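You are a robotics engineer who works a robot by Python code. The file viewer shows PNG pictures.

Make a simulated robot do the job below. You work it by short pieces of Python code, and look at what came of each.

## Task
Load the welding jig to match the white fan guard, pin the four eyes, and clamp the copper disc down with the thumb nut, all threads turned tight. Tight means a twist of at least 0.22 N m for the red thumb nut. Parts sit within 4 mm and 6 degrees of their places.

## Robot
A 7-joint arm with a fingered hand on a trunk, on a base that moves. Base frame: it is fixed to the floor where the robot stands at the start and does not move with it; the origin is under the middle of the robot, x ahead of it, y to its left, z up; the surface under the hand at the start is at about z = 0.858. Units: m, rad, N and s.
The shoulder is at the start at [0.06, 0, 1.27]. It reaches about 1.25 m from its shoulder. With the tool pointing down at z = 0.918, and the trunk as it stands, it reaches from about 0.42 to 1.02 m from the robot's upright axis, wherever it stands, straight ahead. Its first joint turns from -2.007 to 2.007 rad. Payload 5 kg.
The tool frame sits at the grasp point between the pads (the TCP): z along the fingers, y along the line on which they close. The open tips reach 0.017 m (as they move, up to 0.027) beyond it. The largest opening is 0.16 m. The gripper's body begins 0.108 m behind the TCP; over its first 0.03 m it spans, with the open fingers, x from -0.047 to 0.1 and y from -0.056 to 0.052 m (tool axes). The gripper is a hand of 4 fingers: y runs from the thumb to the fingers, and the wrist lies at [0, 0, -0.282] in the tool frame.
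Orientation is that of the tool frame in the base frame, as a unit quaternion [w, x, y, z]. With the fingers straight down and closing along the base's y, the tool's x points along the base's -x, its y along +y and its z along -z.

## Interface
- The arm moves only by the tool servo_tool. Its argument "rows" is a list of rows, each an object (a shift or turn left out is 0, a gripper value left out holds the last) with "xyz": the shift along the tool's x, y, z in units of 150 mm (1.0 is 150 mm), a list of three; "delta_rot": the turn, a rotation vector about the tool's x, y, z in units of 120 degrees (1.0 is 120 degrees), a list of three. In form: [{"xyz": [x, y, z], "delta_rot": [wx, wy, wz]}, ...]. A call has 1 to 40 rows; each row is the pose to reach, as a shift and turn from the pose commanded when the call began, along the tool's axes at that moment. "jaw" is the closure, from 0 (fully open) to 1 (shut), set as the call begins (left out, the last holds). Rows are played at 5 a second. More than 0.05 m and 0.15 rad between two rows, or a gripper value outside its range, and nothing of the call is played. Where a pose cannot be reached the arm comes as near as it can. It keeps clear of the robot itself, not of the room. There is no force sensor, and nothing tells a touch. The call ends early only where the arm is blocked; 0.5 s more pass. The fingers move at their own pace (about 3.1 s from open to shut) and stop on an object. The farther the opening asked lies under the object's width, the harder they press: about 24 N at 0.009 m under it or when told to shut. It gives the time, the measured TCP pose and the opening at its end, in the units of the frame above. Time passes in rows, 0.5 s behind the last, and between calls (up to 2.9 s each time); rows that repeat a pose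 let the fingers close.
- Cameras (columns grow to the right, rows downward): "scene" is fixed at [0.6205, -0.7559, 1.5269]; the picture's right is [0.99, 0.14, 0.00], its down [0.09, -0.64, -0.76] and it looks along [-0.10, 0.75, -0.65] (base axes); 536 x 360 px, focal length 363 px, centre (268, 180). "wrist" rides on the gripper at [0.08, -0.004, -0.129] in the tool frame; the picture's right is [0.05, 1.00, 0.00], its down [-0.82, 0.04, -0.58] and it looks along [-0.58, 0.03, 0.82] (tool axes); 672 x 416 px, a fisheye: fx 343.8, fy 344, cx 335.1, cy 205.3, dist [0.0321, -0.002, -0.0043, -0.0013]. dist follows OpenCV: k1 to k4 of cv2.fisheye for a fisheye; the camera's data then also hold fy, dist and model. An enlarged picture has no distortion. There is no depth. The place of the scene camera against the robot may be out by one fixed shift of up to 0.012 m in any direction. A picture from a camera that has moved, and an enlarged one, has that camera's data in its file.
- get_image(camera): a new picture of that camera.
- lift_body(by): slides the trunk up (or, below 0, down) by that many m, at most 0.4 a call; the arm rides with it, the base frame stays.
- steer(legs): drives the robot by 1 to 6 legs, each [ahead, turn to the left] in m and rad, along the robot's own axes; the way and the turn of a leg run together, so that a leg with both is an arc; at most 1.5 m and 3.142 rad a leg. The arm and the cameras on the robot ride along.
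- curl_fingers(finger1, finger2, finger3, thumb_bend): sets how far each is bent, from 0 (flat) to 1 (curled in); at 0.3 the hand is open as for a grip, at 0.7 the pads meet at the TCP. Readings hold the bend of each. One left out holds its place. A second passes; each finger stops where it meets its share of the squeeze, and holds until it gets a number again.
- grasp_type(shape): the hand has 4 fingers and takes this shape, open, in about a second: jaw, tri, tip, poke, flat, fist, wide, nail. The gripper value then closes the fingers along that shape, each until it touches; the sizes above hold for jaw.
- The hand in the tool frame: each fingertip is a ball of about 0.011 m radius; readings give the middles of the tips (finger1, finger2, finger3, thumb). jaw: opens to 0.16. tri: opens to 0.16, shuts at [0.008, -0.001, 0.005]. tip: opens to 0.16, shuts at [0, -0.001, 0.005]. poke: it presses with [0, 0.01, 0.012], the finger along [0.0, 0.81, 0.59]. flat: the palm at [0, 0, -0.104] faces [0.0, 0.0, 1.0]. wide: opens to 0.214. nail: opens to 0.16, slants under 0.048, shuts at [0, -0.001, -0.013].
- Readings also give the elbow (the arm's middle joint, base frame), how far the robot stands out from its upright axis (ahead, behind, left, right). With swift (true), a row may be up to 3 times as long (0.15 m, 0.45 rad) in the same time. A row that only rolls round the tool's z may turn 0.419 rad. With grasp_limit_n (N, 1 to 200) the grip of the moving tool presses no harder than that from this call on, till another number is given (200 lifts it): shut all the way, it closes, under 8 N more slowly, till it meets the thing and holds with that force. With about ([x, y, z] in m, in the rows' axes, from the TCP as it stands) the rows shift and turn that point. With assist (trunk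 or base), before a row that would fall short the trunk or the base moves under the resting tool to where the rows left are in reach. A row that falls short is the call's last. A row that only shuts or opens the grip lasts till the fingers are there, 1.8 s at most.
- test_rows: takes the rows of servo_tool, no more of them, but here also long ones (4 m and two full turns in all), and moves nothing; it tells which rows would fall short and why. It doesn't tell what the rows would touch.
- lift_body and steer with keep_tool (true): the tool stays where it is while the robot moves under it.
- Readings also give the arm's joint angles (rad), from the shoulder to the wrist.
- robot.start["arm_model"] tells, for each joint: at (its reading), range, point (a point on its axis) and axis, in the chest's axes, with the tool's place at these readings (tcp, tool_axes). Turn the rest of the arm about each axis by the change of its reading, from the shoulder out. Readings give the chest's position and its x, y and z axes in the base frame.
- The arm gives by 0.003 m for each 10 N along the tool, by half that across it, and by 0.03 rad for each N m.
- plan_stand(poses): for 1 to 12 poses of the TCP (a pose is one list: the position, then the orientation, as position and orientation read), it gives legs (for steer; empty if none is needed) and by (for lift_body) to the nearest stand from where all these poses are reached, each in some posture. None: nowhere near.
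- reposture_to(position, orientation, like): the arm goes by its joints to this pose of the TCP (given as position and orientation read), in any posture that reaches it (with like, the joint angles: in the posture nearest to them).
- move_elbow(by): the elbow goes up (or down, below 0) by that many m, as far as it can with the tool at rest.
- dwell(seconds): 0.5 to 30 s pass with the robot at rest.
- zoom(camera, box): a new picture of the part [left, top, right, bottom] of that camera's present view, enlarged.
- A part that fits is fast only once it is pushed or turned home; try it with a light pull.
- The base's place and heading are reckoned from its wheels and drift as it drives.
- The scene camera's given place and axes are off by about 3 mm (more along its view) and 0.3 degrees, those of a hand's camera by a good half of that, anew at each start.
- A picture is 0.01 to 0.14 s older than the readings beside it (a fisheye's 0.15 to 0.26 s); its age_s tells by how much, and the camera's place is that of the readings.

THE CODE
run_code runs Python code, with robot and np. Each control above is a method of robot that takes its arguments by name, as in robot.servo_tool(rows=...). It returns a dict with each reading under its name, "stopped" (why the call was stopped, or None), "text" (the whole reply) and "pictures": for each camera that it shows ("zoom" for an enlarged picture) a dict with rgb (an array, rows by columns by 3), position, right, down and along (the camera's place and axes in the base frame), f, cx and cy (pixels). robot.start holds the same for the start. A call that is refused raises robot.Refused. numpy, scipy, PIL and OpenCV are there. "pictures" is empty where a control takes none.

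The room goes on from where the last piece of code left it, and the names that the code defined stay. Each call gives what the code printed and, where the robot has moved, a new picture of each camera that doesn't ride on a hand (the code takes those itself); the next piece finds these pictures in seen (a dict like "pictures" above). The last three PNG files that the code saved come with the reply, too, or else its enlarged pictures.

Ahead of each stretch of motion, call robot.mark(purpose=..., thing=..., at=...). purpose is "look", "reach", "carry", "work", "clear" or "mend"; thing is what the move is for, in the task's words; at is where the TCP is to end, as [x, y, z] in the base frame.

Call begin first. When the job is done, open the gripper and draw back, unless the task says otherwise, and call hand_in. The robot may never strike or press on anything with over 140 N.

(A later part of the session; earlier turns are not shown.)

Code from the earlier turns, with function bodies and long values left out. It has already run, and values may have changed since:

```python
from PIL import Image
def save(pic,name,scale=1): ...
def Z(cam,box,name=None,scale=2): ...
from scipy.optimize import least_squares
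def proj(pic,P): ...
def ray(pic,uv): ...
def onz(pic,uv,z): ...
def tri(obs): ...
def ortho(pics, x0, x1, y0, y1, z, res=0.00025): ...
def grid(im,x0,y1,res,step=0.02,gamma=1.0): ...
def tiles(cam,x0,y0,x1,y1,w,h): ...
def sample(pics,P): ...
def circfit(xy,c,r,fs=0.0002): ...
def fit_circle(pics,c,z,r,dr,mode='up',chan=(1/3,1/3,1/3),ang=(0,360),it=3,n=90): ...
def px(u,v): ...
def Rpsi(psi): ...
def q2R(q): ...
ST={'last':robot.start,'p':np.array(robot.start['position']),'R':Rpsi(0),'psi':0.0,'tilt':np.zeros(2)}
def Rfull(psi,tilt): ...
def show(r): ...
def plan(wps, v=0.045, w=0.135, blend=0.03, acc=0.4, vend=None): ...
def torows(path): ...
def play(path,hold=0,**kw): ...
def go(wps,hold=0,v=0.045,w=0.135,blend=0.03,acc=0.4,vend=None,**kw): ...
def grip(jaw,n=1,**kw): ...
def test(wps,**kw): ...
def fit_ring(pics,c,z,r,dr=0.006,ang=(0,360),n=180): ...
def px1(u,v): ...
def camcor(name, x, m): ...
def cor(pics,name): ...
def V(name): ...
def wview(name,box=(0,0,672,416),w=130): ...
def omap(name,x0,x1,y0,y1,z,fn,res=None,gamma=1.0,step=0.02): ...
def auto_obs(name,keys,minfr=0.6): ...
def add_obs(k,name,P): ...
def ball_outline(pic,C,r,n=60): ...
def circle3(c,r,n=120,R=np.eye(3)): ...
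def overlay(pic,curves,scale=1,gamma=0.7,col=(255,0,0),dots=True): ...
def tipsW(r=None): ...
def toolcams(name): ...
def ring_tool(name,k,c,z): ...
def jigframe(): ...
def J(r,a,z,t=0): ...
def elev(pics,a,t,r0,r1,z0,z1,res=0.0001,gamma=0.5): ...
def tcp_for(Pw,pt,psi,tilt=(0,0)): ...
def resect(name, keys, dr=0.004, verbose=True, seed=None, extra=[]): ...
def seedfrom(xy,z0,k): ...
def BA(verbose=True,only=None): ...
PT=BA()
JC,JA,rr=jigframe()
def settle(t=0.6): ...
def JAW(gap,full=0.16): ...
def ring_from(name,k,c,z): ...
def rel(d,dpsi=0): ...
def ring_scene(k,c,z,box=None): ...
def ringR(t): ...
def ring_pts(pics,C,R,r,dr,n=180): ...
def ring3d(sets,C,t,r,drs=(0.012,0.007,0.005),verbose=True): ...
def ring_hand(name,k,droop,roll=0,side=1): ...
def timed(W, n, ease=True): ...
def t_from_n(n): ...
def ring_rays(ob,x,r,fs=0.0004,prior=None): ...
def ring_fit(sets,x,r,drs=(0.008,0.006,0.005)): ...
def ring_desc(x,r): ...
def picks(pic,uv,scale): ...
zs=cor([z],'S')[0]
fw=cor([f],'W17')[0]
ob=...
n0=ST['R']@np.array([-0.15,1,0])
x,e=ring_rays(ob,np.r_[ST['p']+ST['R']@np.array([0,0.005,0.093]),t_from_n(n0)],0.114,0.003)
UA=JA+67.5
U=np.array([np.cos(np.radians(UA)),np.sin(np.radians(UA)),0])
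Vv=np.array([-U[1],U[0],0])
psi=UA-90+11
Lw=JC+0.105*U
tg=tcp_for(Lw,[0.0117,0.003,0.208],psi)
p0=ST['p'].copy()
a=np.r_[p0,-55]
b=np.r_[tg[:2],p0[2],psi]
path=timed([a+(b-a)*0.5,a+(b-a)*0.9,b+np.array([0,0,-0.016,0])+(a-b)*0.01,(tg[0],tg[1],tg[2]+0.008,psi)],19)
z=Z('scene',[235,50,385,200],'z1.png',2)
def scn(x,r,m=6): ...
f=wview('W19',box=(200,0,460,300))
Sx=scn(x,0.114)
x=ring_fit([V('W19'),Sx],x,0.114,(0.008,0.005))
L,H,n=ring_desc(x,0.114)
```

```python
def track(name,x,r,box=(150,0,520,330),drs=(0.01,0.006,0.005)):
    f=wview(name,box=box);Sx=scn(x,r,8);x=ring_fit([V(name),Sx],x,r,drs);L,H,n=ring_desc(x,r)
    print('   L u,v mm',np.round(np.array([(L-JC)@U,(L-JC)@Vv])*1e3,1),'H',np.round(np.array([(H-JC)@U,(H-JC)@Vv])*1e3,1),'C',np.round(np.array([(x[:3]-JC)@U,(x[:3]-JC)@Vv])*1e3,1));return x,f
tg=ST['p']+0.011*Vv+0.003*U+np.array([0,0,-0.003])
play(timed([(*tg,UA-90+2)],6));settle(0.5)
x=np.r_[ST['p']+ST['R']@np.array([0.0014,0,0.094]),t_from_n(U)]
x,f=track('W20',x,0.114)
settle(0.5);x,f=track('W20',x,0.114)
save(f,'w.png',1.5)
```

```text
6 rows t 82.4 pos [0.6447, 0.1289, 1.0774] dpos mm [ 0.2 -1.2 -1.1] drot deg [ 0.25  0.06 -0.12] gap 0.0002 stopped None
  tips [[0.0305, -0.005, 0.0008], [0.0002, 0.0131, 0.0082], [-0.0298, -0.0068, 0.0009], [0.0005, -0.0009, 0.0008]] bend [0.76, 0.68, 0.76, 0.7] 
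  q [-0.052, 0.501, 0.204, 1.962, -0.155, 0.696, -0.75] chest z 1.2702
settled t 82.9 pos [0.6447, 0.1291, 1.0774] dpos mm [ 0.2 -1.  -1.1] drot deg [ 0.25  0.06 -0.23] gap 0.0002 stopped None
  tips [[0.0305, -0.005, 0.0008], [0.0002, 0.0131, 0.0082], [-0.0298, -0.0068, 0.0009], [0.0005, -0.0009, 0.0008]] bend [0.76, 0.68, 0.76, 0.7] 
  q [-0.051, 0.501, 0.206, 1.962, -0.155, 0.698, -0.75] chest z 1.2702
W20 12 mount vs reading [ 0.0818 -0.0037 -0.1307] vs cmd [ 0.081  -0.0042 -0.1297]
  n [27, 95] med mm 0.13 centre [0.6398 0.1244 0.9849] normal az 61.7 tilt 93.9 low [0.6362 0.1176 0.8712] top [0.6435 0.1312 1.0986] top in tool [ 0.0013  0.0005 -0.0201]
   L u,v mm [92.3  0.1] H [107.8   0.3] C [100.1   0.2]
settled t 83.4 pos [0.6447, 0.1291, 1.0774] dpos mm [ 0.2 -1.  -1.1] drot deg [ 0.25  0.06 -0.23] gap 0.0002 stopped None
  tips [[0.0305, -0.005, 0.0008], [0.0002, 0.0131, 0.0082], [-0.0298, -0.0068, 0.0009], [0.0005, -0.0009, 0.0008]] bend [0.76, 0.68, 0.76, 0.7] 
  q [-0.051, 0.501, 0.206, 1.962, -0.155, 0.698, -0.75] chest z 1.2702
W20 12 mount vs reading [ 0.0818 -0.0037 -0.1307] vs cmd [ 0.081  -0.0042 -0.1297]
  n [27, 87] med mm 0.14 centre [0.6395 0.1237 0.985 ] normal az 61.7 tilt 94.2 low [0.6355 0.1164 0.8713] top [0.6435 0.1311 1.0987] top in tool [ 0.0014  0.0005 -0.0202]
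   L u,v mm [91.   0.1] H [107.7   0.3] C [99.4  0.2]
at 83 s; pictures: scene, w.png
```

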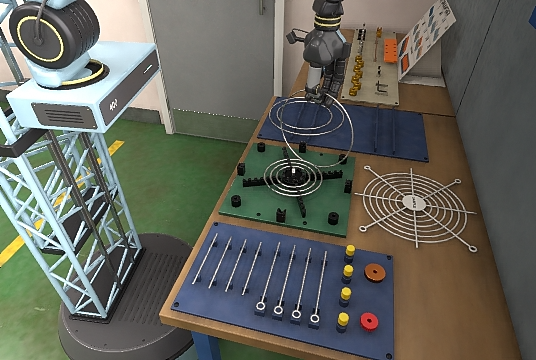

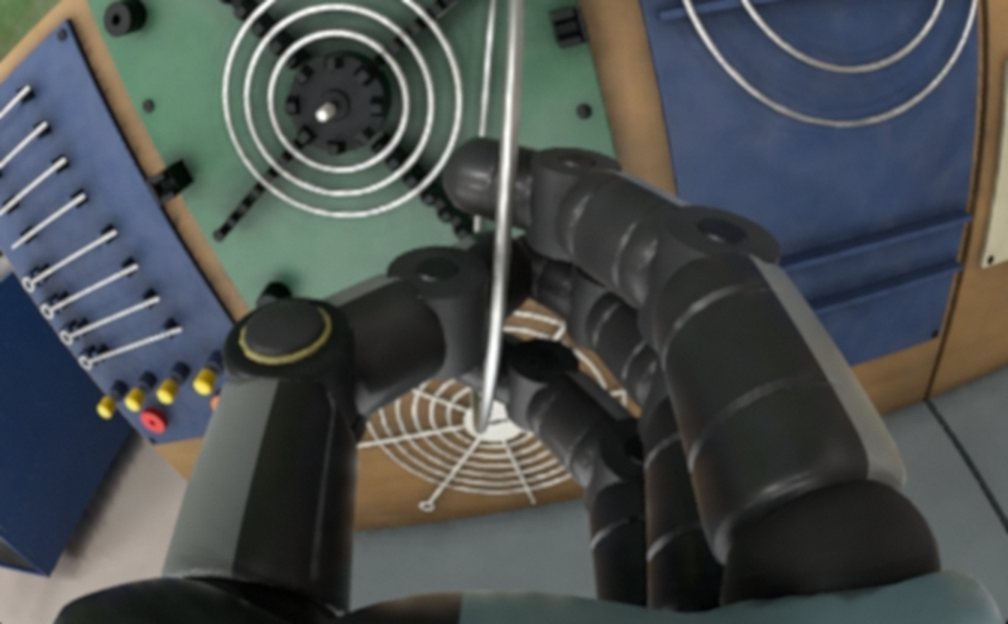

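```python
def hand_at(uH,zH,top,v=0.0):
    P=JC+uH*U+v*Vv;P[2]=zH;return (*tcp_for(P,top,ST['psi']),ST['psi'])
R_=0.114;Lu=0.1065
tg=ST['p']+(Lu-0.0902)*U+np.array([0,0,-0.0035])
play(timed([(*tg,ST['psi']),(tg[0],tg[1],tg[2]-0.003,ST['psi'])],6))
W=[]
for th in np.linspace(88,42,8):
    k=(94-th)/60;top=[0.0014,0.0005-0.003*k,-0.0205-0.001*k]
    W.append(hand_at(Lu-2*R_*np.cos(np.radians(th)),0.8655+2*R_*np.sin(np.radians(th)),top))
play(timed(W,16,'cos'));settle(0.5)
def xlay(Lu,Lz,th,R_):
    th=np.radians(th);C=JC+(Lu-R_*np.cos(th))*U;C[2]=Lz+R_*np.sin(th);return np.r_[C,t_from_n(U*np.sin(th)+np.array([0,0,np.cos(th)]))]
def crossings(x,r):
    P=circle3(x[:3],r,3600,ringR(x[3:]));d=P-JC;an=(np.degrees(np.arctan2(d[:,1],d[:,0]))-JA)%360
    for a in (22.5,112.5,202.5,292.5):
        js=np.where(abs(an-a)<0.3)[0]
        if len(js): j=js[P[js,2].argmin()];print('   comb',a,'radius mm',round(np.hypot(*d[j,:2])*1e3,1),'z',round(P[j,2],4))
x,f=track('W21',xlay(Lu,0.8655,42,R_),R_,box=(250,0,672,330));crossings(x,R_)
save(f,'w.png',1.5);z=Z('scene',[250,130,350,197],'z1.png',2.5)
```

```text
6 rows t 84.9 pos [0.6524, 0.1429, 1.0723] dpos mm [ 0.  -1.4  0.3] drot deg [ 0.16  0.2  -0.23] gap 0.0002 stopped None
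  tips [[0.0305, -0.005, 0.0008], [0.0002, 0.0131, 0.0082], [-0.0298, -0.0068, 0.0009], [0.0005, -0.0009, 0.0008]] bend [0.76, 0.68, 0.76, 0.7] 
  q [-0.075, 0.527, 0.204, 1.934, -0.161, 0.702, -0.728] chest z 1.2702
16 rows t 88.6 pos [0.5626, -0.0188, 0.9963] dpos mm [-0.5 -1.8 -0.4] drot deg [0.03 0.11 0.24] gap 0.0002 stopped None
  tips [[0.0297, 0.0041, 0.005], [-0.0004, 0.01, 0.0074], [-0.0299, 0.0031, 0.0042], [0.0002, -0.0057, 0.0034]] bend [0.73, 0.7, 0.73, 0.7] 
  q [0.161, 0.517, 0.143, 2.224, -0.178, 0.414, -0.967] chest z 1.2703
settled t 89.2 pos [0.5626, -0.0186, 0.9963] dpos mm [-0.5 -1.6 -0.4] drot deg [0.05 0.22 0.24] gap 0.0002 stopped None
  tips [[0.0302, -0.0024, 0.0033], [-0.0006, 0.0122, 0.0093], [-0.0302, -0.0051, 0.0031], [-0.0001, -0.0033, 0.0022]] bend [0.75, 0.68, 0.75, 0.7] 
  q [0.159, 0.517, 0.143, 2.224, -0.178, 0.414, -0.967] chest z 1.2703
W21 12 mount vs reading [ 0.0811 -0.0036 -0.1291] vs cmd [ 0.0803 -0.0048 -0.129 ]
  n [50, 75] med mm 0.24 centre [0.6026 0.0559 0.9407] normal az 59.8 tilt 41.8 low [0.6454 0.1293 0.8647] top [ 0.5599 -0.0175  1.0167] top in tool [ 0.0026 -0.0019 -0.0201]
   L u,v mm [107.1  -2.2] H [-62.8   1.2] C [22.1 -0.5]
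   comb 22.5 radius mm 115.0 z 0.886
   comb 112.5 radius mm 115.5 z 0.8886
   comb 202.5 radius mm 74.5 z 1.0084
   comb 292.5 radius mm 75.9 z 1.0074
at 89 s; pictures: scene, w.png, z1.png
```

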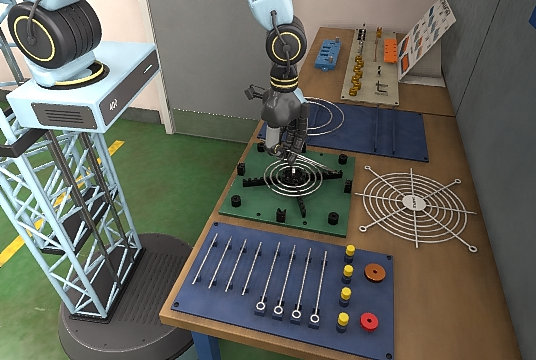

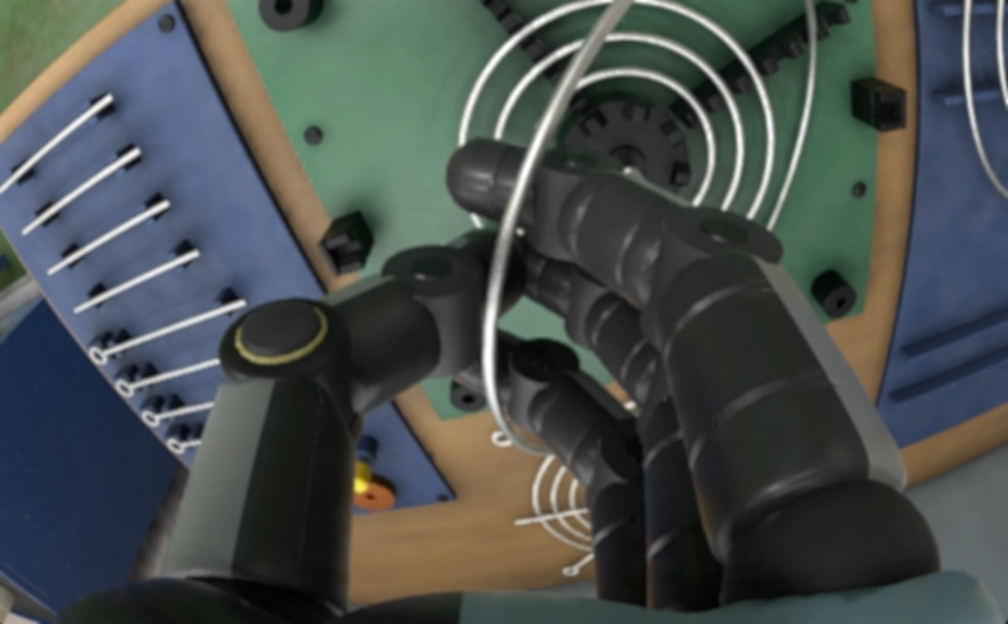

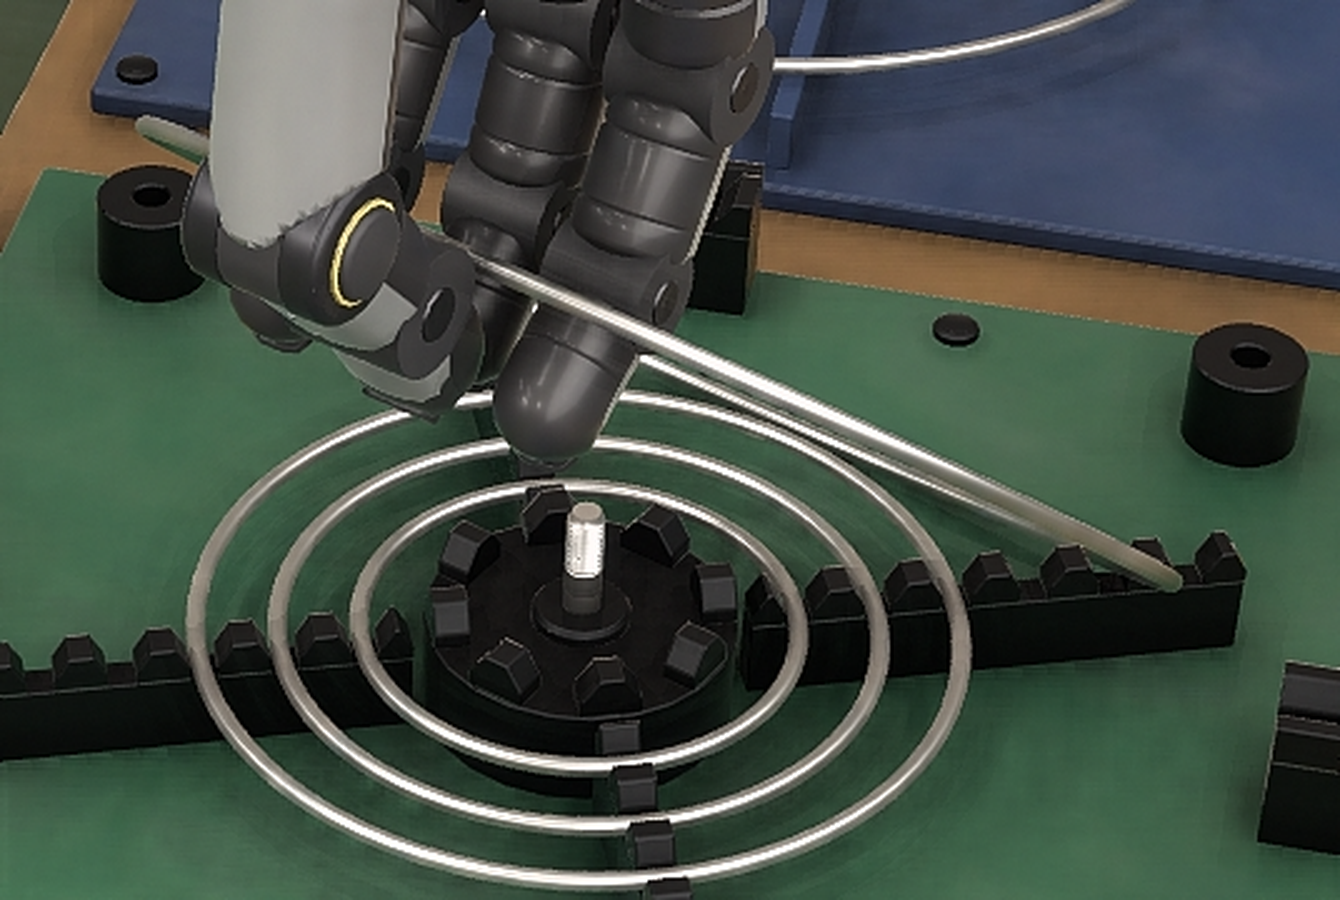

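```python
def notch_arc(R_,th0,zend,top,n=7):
    A=1.7071*R_;the=np.degrees(np.arcsin((zend-top[2]-0.8823)/A));W=[]
    for th in np.linspace(th0,the,n):
        W.append(hand_at(0.7071*R_-A*np.cos(np.radians(th)),0.8823+A*np.sin(np.radians(th)),top))
    return W
W=notch_arc(R_,37,0.8985,[0.002,-0.002,-0.020]);print(np.round(W,4))
play(timed(W,11,'cos'),hold=1)
robot.mark(purpose='clear',thing='fifth ring',at=list(ST['p']))
tg=ST['p']-0.002*U
play(timed([(*tg,ST['psi'])],4),jaw=JAW(0.017,0.214))
settle(0.5)
ring_scene(5,JC,0.8823);ring_scene(3,JC,0.8823)
f=wview('W22',box=(250,0,672,330));save(f,'w.png',1.5);z=Z('scene',[245,145,345,212],'z1.png',2.5)
```

```text
[[  0.5578  -0.0277   0.9794 -27.0566]
 [  0.5537  -0.0351   0.9672 -27.0566]
 [  0.55    -0.0417   0.9544 -27.0566]
 [  0.5468  -0.0474   0.941  -27.0566]
 [  0.5442  -0.0522   0.9272 -27.0566]
 [  0.542   -0.0561   0.913  -27.0566]
 [  0.5404  -0.059    0.8985 -27.0566]]
12 rows t 91.7 pos [0.5414, -0.0592, 0.8974] dpos mm [ 1.  -0.2 -1.1] drot deg [0.05 0.22 0.24] gap 0.0002 stopped None
  tips [[0.03, -0.0046, 0.0012], [0.0004, 0.0133, 0.0091], [-0.0303, -0.0073, 0.0017], [0.0006, -0.002, 0.0023]] bend [0.76, 0.68, 0.76, 0.7] 
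  q [0.188, 0.702, 0.073, 2.25, -0.244, 0.199, -0.988] chest z 1.2703
4 rows t 93.9 pos [0.5397, -0.062, 0.8978] dpos mm [ 0.3 -1.2 -0.7] drot deg [0.05 0.22 0.24] gap 0.0177 stopped None
  tips [[0.0302, 0.0193, 0.0062], [0.0004, 0.0192, 0.0064], [-0.0292, 0.0192, 0.006], [0.0001, -0.021, 0.004]] bend [0.66, 0.66, 0.66, 0.66] 
  q [0.19, 0.702, 0.072, 2.251, -0.246, 0.197, -0.99] chest z 1.2703
settled t 94.4 pos [0.5397, -0.0618, 0.8977] dpos mm [ 0.3 -1.  -0.8] drot deg [0.05 0.22 0.24] gap 0.0177 stopped None
  tips [[0.0302, 0.0193, 0.0062], [0.0004, 0.0192, 0.0064], [-0.0292, 0.0192, 0.006], [0.0001, -0.021, 0.004]] bend [0.66, 0.66, 0.66, 0.66] 
  q [0.188, 0.702, 0.072, 2.251, -0.244, 0.197, -0.99] chest z 1.2703
ring 5 in scene [0.5915 0.0374 0.8823] r 0.1139 n 82 e 0.05 d mm [0.1 0.6]
ring 3 in scene [0.5908 0.0373 0.8823] r 0.0799 n 77 e 0.06 d mm [-0.6  0.5]
W22 12 mount vs reading [ 0.0818 -0.0037 -0.1289] vs cmd [ 0.0806 -0.0041 -0.1284]
at 94 s; pictures: scene, w.png, z1.png
```

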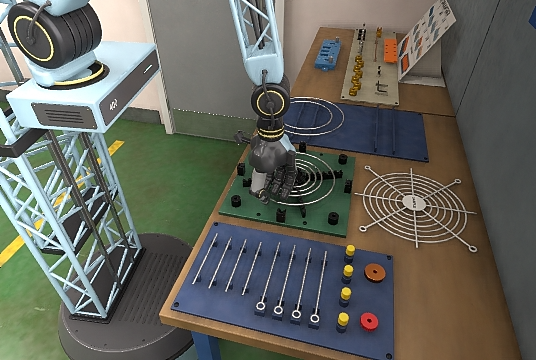

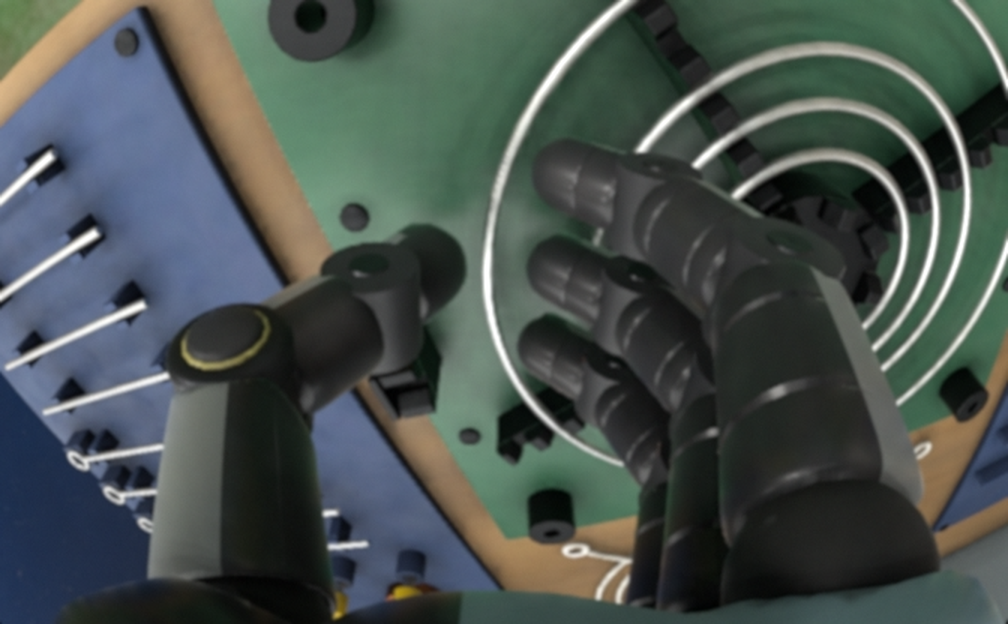

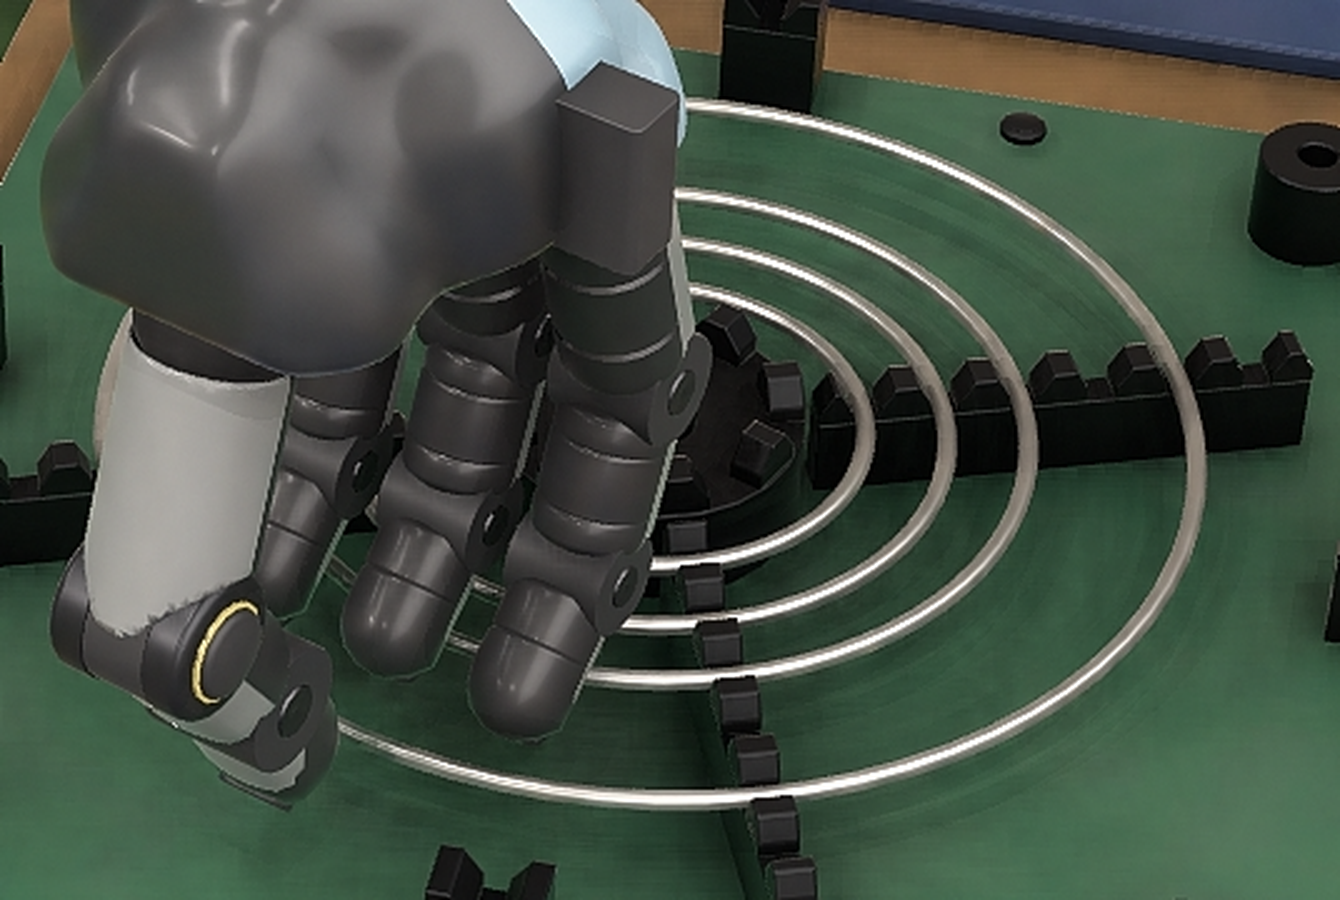

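```python
c4=ring_scene(4,PT['R4'],0.8766,(262,92,350,142))[0];c6=ring_scene(6,PT['R6'],0.8766,(262,92,350,142))[0]
u=np.array([np.cos(np.radians(-6.5)),np.sin(np.radians(-6.5))]);q=c4[:2]+u*(0.097-0.002)
robot.mark(purpose='reach',thing='fourth ring',at=[q[0],q[1],0.879])
p0=ST['p'].copy()
wp=[(p0[0],p0[1],0.955,ST['psi']),(q[0],q[1],0.955,83.5),(q[0],q[1],0.908,83.5)]
test(wp,vend=0.25,blend=0.035)
go(wp,vend=0.25,blend=0.035);settle(0.5)
f=wview('W23');save(f,'w.png',1.5)
ring_from('W23',4,c4,0.8766);ring_from('W23',6,c6,0.8766)
z=Z('scene',[245,145,345,212],'z1.png',2)
```

```text
ring 4 in scene [0.602  0.3961 0.8766] r 0.0967 n 49 e 0.04 d mm [ 0.3 -0.4]
ring 6 in scene [0.6093 0.3953 0.8766] r 0.1303 n 62 e 0.07 d mm [ 0.6 -0.5]
every row is in reach
fingertips at the last pose, as now bent (base frame): [[0.674, 0.357, 0.902], [0.677, 0.387, 0.902], [0.681, 0.417, 0.902], [0.717, 0.383, 0.904]]
19 rows t 98.7 pos [0.695, 0.3835, 0.9077] dpos mm [-1.4 -1.9 -0.3] drot deg [-0.17 -0.15 -0.01] gap 0.0177 stopped None
  tips [[0.0302, 0.0193, 0.0062], [0.0004, 0.0192, 0.0064], [-0.0292, 0.0192, 0.006], [0.0001, -0.021, 0.004]] bend [0.66, 0.66, 0.66, 0.65] 
  q [-0.173, 1.03, 0.56, 1.548, -0.702, 0.771, -1.998] chest z 1.2698
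settled t 99.2 pos [0.6954, 0.3833, 0.9077] dpos mm [-1.  -2.1 -0.3] drot deg [-0.26 -0.23  0.15] gap 0.0177 stopped None
  tips [[0.0302, 0.0193, 0.0062], [0.0004, 0.0192, 0.0064], [-0.0292, 0.0192, 0.006], [0.0001, -0.021, 0.004]] bend [0.66, 0.66, 0.66, 0.65] 
  q [-0.171, 1.03, 0.56, 1.55, -0.703, 0.771, -1.997] chest z 1.2698
W23 24 mount vs reading [ 0.0803 -0.0041 -0.1286] vs cmd [ 0.083  -0.0037 -0.128 ]
ring 4 [0.6015 0.3968 0.8777] n 123 e 0.09 d mm [-0.5  0.6  1.1] in tool [-0.0029  0.0944  0.0298]
ring 6 [0.6084 0.3959 0.8776] n 67 e 0.06 d mm [-0.8  0.6  1. ] in tool [-0.0029  0.0873  0.0297]
at 99 s; pictures: scene, w.png, z1.png
```

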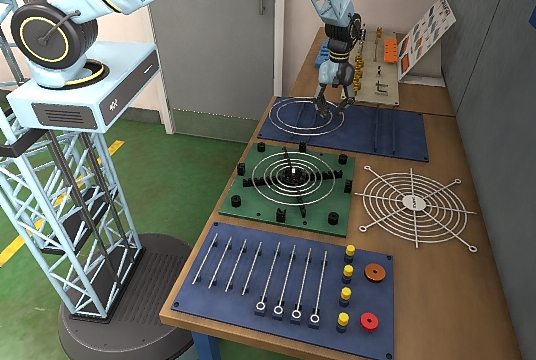

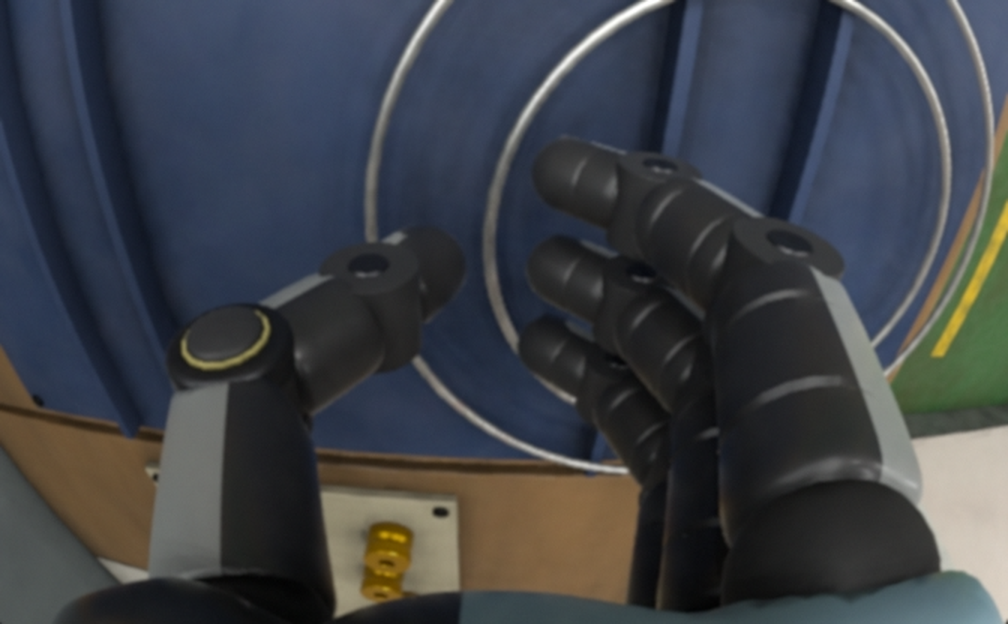

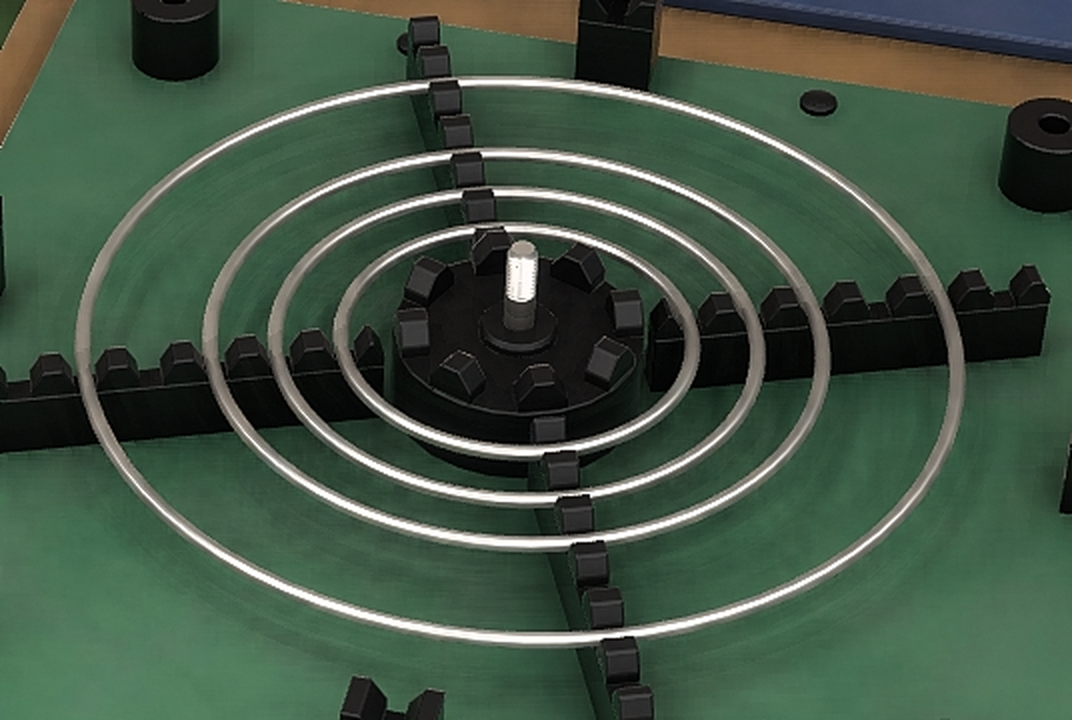

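```python
go([rel([-0.003,-0.0002,0.0273])],v=0.011,vend=0.25,hold=1)
grip(1.0,2)
UA=JA+157.5;U=np.array([np.cos(np.radians(UA)),np.sin(np.radians(UA)),0]);Vv=np.array([-U[1],U[0],0])
robot.mark(purpose='carry',thing='fourth ring',at=list(JC-0.095*U+np.array([0,0,0.023])))
def stand_up(R_,drail,zlift=0.917):
    # pinch rises about the rail, then about the ring's low point on the tray
    p0=ST['p'].copy();u=ST['R'][:2,1];th0=np.arcsin(0.0161/(2*R_-drail));tL=drail+(2*R_-drail)*np.cos(th0)
    W=[(*(p0[:2]+u*drail*(1-np.cos(th0))),p0[2]+drail*np.sin(th0),ST['psi'])]
    for th in np.linspace(np.degrees(th0)+10,88,8):
        k=np.clip((th-20)/20,0,1);t=tL-2*R_*np.cos(np.radians(th))-0.001
        W.append((*(p0[:2]+u*t),0.8605+2*R_*np.sin(np.radians(th))+0.002-0.021*k,ST['psi']))
    zt=zlift+2*R_-0.02
    W.append((*(p0[:2]+u*(tL-0.001)),W[-1][2]+0.02,ST['psi']));W.append((*(p0[:2]+u*(tL-0.001)),zt,ST['psi']))
    return W
R_=0.097;W=stand_up(R_,0.114);print(np.round(W,4))
path=timed(W,27,'cos');tr=robot.test_rows(rows=torows(path))['text'];print(tr)
if 'every row' in tr:
    play(path);settle(0.5)
    x=np.r_[ST['p']+ST['R']@np.array([0.001,0,R_-0.02]),t_from_n(ST['R'][:,1])]
    f=wview('W24',box=(150,0,520,330));save(f,'w.png',1.5)
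    z=Z('scene',[235,40,355,150],'z1.png',2)
```

```text
6 rows t 100.6 pos [0.6977, 0.3871, 0.8798] dpos mm [ 0.8 -1.3 -0.9] drot deg [-0.17 -0.15 -0.01] gap 0.0177 stopped None
  tips [[0.0302, 0.0193, 0.0062], [0.0004, 0.0192, 0.0064], [-0.0292, 0.0192, 0.006], [0.0001, -0.021, 0.004]] bend [0.66, 0.66, 0.66, 0.65] 
  q [-0.188, 1.07, 0.541, 1.527, -0.717, 0.749, -1.988] chest z 1.2698
2 rows t 101.9 pos [0.6977, 0.3869, 0.8802] dpos mm [ 0.8 -1.5 -0.5] drot deg [-0.26 -0.23 -0.01] gap 0.0047 stopped None
  tips [[0.0302, 0.0126, 0.0062], [0.0002, 0.0065, 0.0048], [-0.0295, 0.0125, 0.0064], [-0.0002, -0.0156, 0.0035]] bend [0.69, 0.71, 0.69, 0.68] 
  q [-0.188, 1.07, 0.541, 1.527, -0.717, 0.749, -1.99] chest z 1.2698
[[ 0.6946  0.3886  0.9036 83.5   ]
 [ 0.686   0.3896  0.9323 83.5   ]
 [ 0.6718  0.3912  0.951  83.5   ]
 [ 0.6532  0.3933  0.9677 83.5   ]
 [ 0.6305  0.3959  0.9902 83.5   ]
 [ 0.6045  0.3989  1.0087 83.5   ]
 [ 0.5758  0.4022  1.0227 83.5   ]
 [ 0.5452  0.4056  1.0316 83.5   ]
 [ 0.5135  0.4092  1.0354 83.5   ]
 [ 0.5068  0.41    1.0554 83.5   ]
 [ 0.5068  0.41    1.091  83.5   ]]
every row is in reach
fingertips at the last pose, as now bent (base frame): [[0.491, 0.381, 1.084], [0.5, 0.41, 1.086], [0.497, 0.441, 1.085], [0.522, 0.408, 1.088]]
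27 rows t 107.8 pos [0.5065, 0.411, 1.0917] dpos mm [-0.3  1.   0.7] drot deg [-0.09 -0.24 -0.01] gap 0.0 stopped None
  tips [[0.0308, -0.006, 0.0027], [-0.0002, 0.0098, 0.008], [-0.03, -0.0035, 0.0015], [-0.0001, -0.004, 0.002]] bend [0.76, 0.7, 0.75, 0.71] 
  q [-0.171, 0.597, 0.731, 1.941, -0.539, 0.806, -1.826] chest z 1.2698
settled t 108.3 pos [0.5065, 0.411, 1.0916] dpos mm [-0.3  1.   0.6] drot deg [-0.26 -0.23  0.15] gap 0.0 stopped None
  tips [[0.0308, -0.006, 0.0027], [-0.0002, 0.0098, 0.008], [-0.0304, -0.0034, 0.0021], [-0.0001, -0.0045, 0.0013]] bend [0.76, 0.7, 0.75, 0.71] 
  q [-0.171, 0.597, 0.731, 1.941, -0.539, 0.806, -1.826] chest z 1.2698
W24 12 mount vs reading [ 0.0808 -0.0044 -0.1283] vs cmd [ 0.0803 -0.0043 -0.1286]
at 108 s; pictures: scene, w.png, z1.png
```

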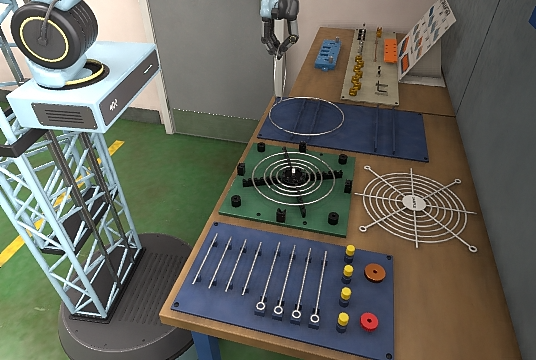

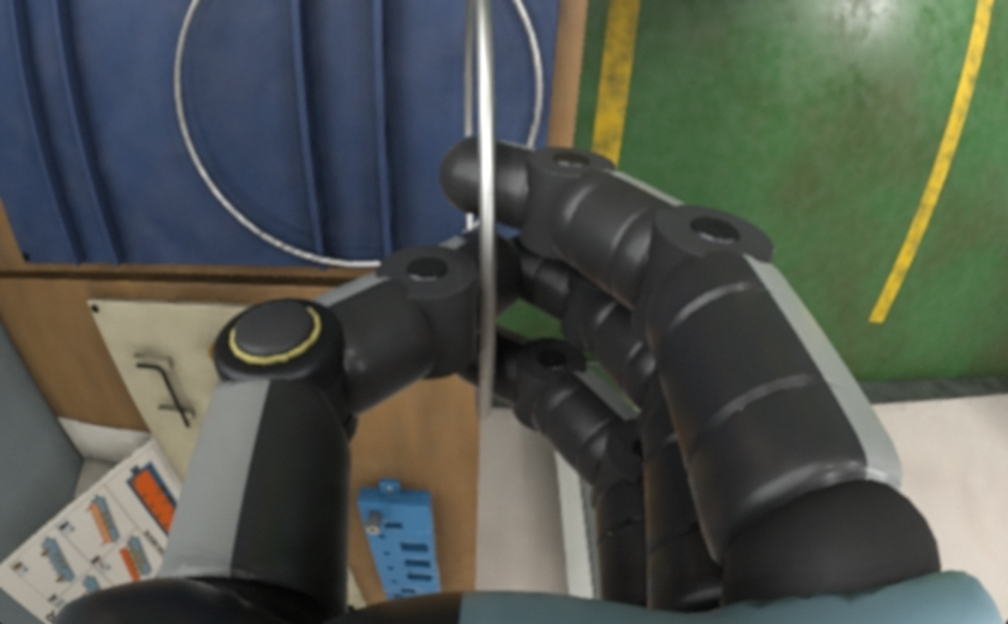

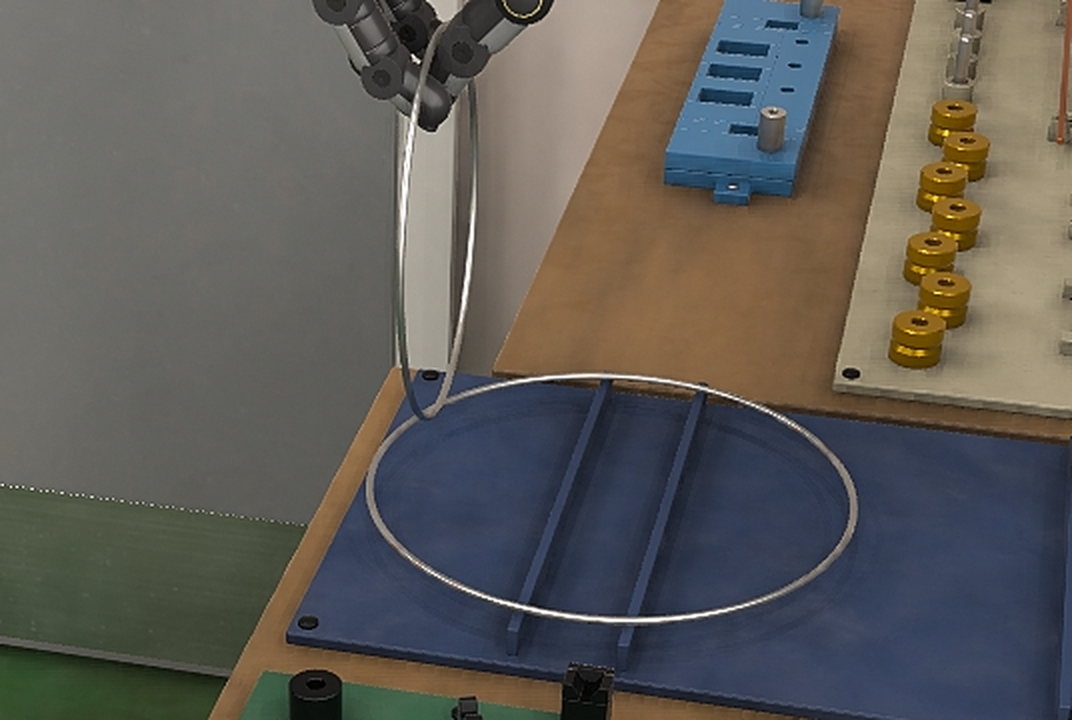

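```python
psi=UA-90-2;Lw=JC+0.088*U;Lw[2]=0.894
tg=tcp_for(Lw,[0.0,-0.008,2*R_-0.02],psi);print(tg,psi)
p0=ST['p'].copy();a=np.r_[p0,ST['psi']];b=np.r_[tg[:2],p0[2],psi]
path=timed([a+(b-a)*0.5,a+(b-a)*0.88,b+np.array([0,0,-0.011,0])+(a-b)*0.01,(*tg,psi)],18)
play(path);settle(0.7)
x=np.r_[ST['p']+ST['R']@np.array([0.0,-0.005,R_-0.02]),t_from_n(U+np.array([0,0,-0.04]))]
x,f=track('W25',x,R_)
zs=cor([Z('scene',[215,70,345,200])],'S')[0];fw=cor([f],'W25')[0]
Image.fromarray(overlay(zs,[circle3(x[:3],R_,R=ringR(x[3:]))],2)).save('z1.png')
Image.fromarray(overlay(fw,[circle3(x[:3],R_,R=ringR(x[3:]))],1.5)).save('w.png')
```

```text
[0.50764447 0.08367015 1.068     ] 58.94344313235743
18 rows t 112.3 pos [0.5072, 0.0825, 1.0668] dpos mm [-0.4 -1.2 -1.2] drot deg [ 0.16 -0.04 -0.13] gap 0.0 stopped None
  tips [[0.0301, -0.0046, 0.0036], [-0.0002, 0.0098, 0.008], [-0.0299, -0.002, 0.0032], [-0.0002, -0.0052, 0.0014]] bend [0.75, 0.7, 0.75, 0.7] 
  q [0.38, 0.377, 0.637, 2.325, -0.433, 0.55, -2.007] chest z 1.2698
settled t 113.0 pos [0.5074, 0.0827, 1.0668] dpos mm [-0.2 -1.  -1.2] drot deg [ 0.1   0.06 -0.23] gap 0.0 stopped None
  tips [[0.0301, -0.0046, 0.0036], [-0.0002, 0.0098, 0.008], [-0.0299, -0.002, 0.0032], [-0.0002, -0.0052, 0.0014]] bend [0.75, 0.7, 0.75, 0.7] 
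  q [0.38, 0.375, 0.637, 2.325, -0.433, 0.55, -2.007] chest z 1.2698
W25 12 mount vs reading [ 0.0807 -0.0036 -0.1292] vs cmd [ 0.0815 -0.004  -0.1281]
  n [58, 88] med mm 0.21 centre [0.5141 0.0769 0.988 ] normal az 148.5 tilt 94.7 low [0.5209 0.0728 0.8914] top [0.5074 0.081  1.0847] top in tool [ 0.0024 -0.0011 -0.0167]
   L u,v mm [79.1  2.8] H [94.9  2.2] C [87.   2.5]
at 113 s; pictures: scene, z1.png, w.png
```

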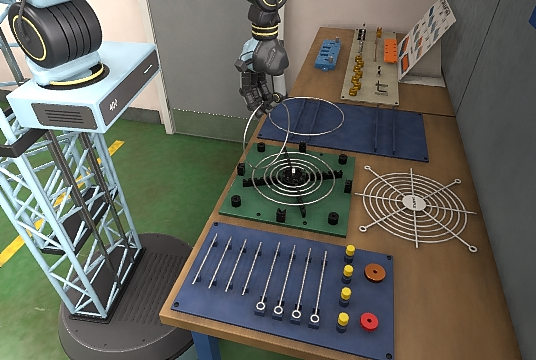

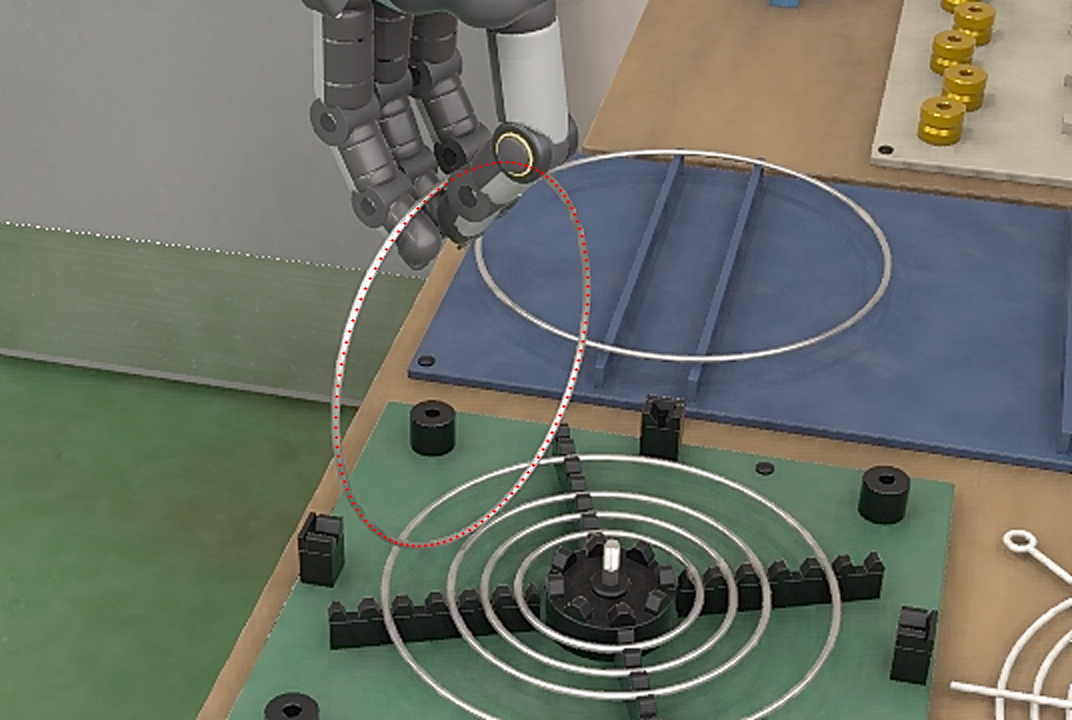

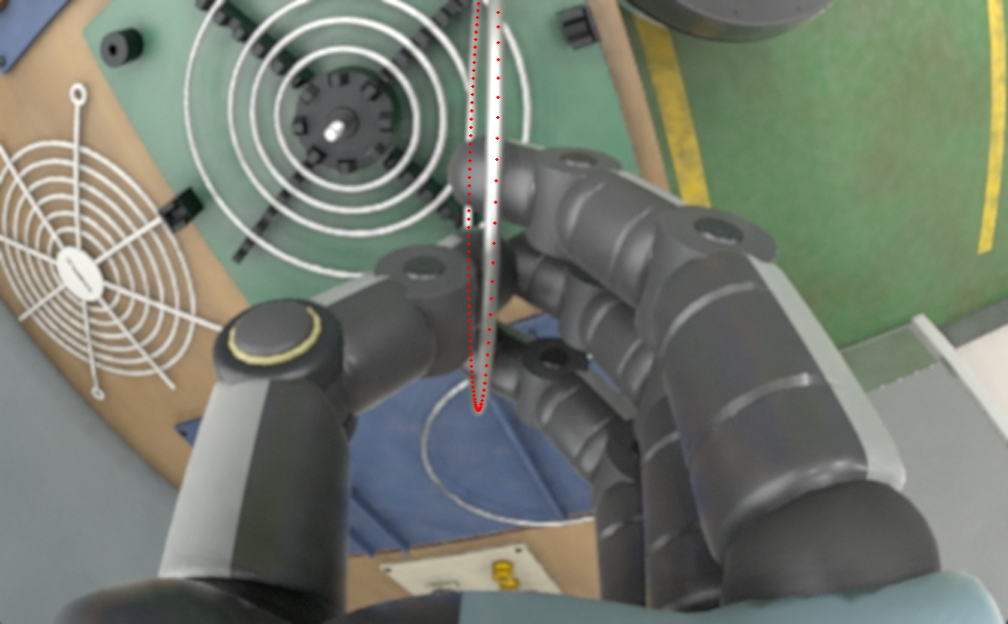

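```python
p0=ST['p'].copy();d=0.012*U-0.0025*Vv;dz=np.array([0,0,1.])
play(timed([(*(p0+d*0.85-0.001*dz),UA-90-0.3),(*(p0+d-0.008*dz),UA-90),(*(p0+d-0.0015*U-0.0262*dz),UA-90)],10,'cos'));settle(0.5)
x=np.r_[ST['p']+ST['R']@np.array([0.002,-0.009,R_-0.017]),t_from_n(U+np.array([0,0,-0.08]))]
x,f=track('W26',x,R_)
zs=cor([Z('scene',[230,130,330,200])],'S')[0];fw=cor([f],'W26')[0]
Image.fromarray(overlay(zs,[circle3(x[:3],R_,R=ringR(x[3:]))],2)).save('z1.png')
```

```text
10 rows t 115.4 pos [0.5009, 0.0884, 1.0417] dpos mm [ 1.2 -2.6 -0.1] drot deg [ 0.16 -0.04  0.02] gap 0.0 stopped None
  tips [[0.0301, -0.0046, 0.0036], [-0.0004, 0.0096, 0.009], [-0.0299, -0.002, 0.0032], [0.001, -0.0047, 0.0034]] bend [0.75, 0.69, 0.75, 0.7] 
  q [0.323, 0.417, 0.593, 2.347, -0.503, 0.494, -1.955] chest z 1.2698
settled t 115.9 pos [0.501, 0.0884, 1.0416] dpos mm [ 1.3 -2.6 -0.2] drot deg [ 0.16 -0.04  0.02] gap 0.0 stopped None
  tips [[0.0301, -0.0046, 0.0036], [-0.0004, 0.0096, 0.009], [-0.0299, -0.0025, 0.0041], [0.001, -0.0047, 0.0034]] bend [0.75, 0.69, 0.75, 0.7] 
  q [0.323, 0.417, 0.593, 2.347, -0.503, 0.494, -1.955] chest z 1.2698
W26 12 mount vs reading [ 0.08   -0.0029 -0.1294] vs cmd [ 0.0817 -0.0049 -0.1292]
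  n [57, 60] med mm 0.28 centre [0.5091 0.0816 0.9671] normal az 152.7 tilt 95.7 low [0.5177 0.0771 0.8706] top [0.5004 0.086  1.0636] top in tool [ 0.004  -0.0031 -0.0218]
   L u,v mm [84.   0.6] H [103.4   1.2] C [93.7  0.9]
at 116 s; pictures: scene, z1.png
```

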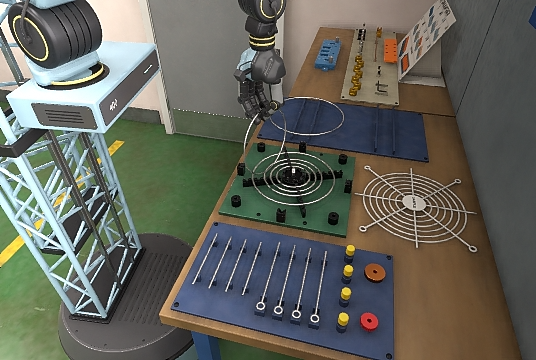

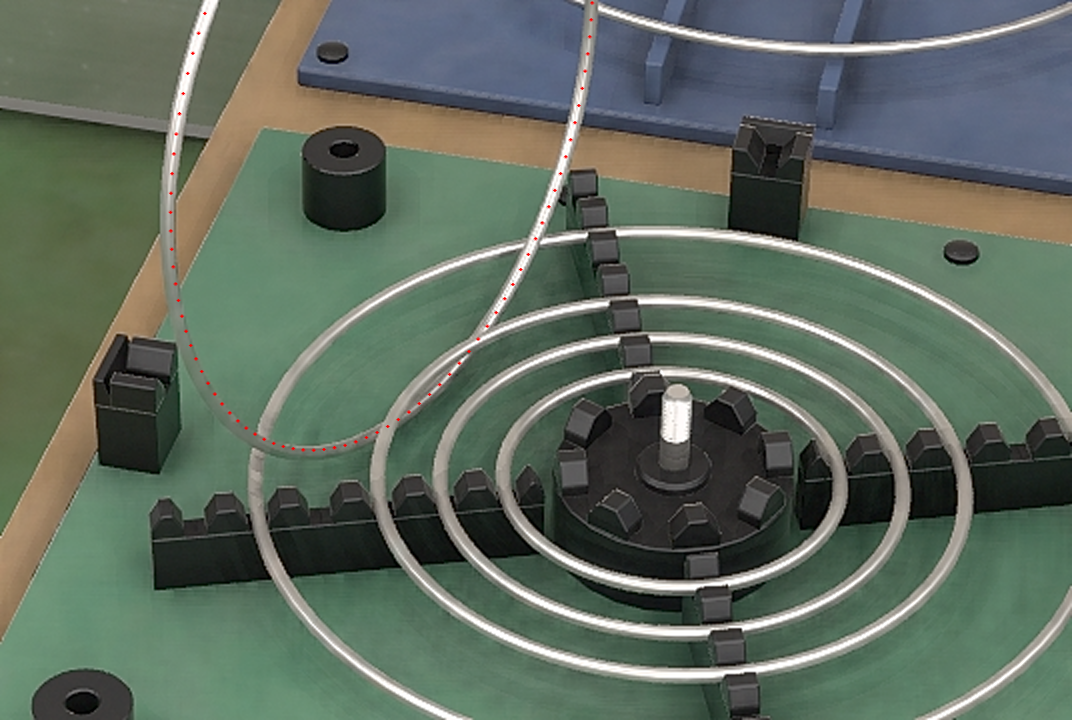

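```python
p0=ST['p'].copy();Lu=0.0865
play(timed([(*(p0+0.0025*U-0.0045*dz),UA-90)],4))
W=[]
for th in np.linspace(88,54,7):
    k=(95-th)/41;top=[0.002,-0.001-0.001*k,-0.0215+0.002*k]
    W.append(hand_at(Lu-2*R_*np.cos(np.radians(th)),0.8655+2*R_*np.sin(np.radians(th)),top))
play(timed(W,13,'cos'));settle(0.5)
x,f=track('W27',xlay(Lu,0.8655,54,R_),R_,box=(250,0,672,330));crossings(x,R_)
zs=cor([Z('scene',[235,125,335,195])],'S')[0];fw=cor([f],'W27')[0]
Image.fromarray(overlay(zs,[circle3(x[:3],R_,R=ringR(x[3:]))],2.5)).save('z1.png');save(f,'w.png',1.5)
```

```text
4 rows t 117.3 pos [0.4976, 0.0907, 1.0372] dpos mm [ 0.1 -1.5 -0.1] drot deg [ 0.16 -0.04  0.02] gap 0.0 stopped None
  tips [[0.0302, 0.0003, 0.0042], [-0.0003, 0.0116, 0.0077], [-0.0303, 0.0004, 0.0022], [0.0, -0.0045, 0.0022]] bend [0.74, 0.69, 0.74, 0.7] 
  q [0.309, 0.422, 0.583, 2.354, -0.513, 0.482, -1.939] chest z 1.2698
13 rows t 120.5 pos [0.6145, 0.026, 1.0035] dpos mm [-0.2 -0.2  0.6] drot deg [ 0.16 -0.04  0.02] gap 0.0 stopped None
  tips [[0.0301, 0.0029, 0.005], [-0.0003, 0.0116, 0.0077], [-0.0302, 0.0036, 0.0054], [-0.0006, -0.0071, 0.0026]] bend [0.72, 0.69, 0.72, 0.7] 
  q [0.384, 0.62, 0.524, 2.096, -0.574, 0.565, -2.08] chest z 1.2698
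settled t 121.0 pos [0.6147, 0.026, 1.0035] dpos mm [-0.  -0.2  0.6] drot deg [ 0.16 -0.04  0.02] gap 0.0 stopped None
  tips [[0.0301, 0.0029, 0.005], [-0.0003, 0.0116, 0.0077], [-0.0302, 0.0036, 0.0054], [-0.0006, -0.0071, 0.0026]] bend [0.73, 0.69, 0.72, 0.7] 
  q [0.384, 0.62, 0.522, 2.096, -0.574, 0.565, -2.08] chest z 1.2698
W27 12 mount vs reading [ 0.0818 -0.0026 -0.1288] vs cmd [ 0.082  -0.0023 -0.1293]
  n [42, 33] med mm 0.2 centre [0.5622 0.0496 0.9379] normal az 144.2 tilt 54.0 low [0.5159 0.083  0.8594] top [0.6084 0.0163 1.0163] top in tool [ 0.0117  0.0007 -0.0134]
   L u,v mm [88.5 -3.7] H [-24.8   9.7] C [31.8  3. ]
   comb 22.5 radius mm 35.6 z 1.0111
   comb 112.5 radius mm 93.8 z 0.8793
   comb 202.5 radius mm 106.4 z 0.8896
   comb 292.5 radius mm 32.3 z 1.0156
at 121 s; pictures: scene, z1.png, w.png
```

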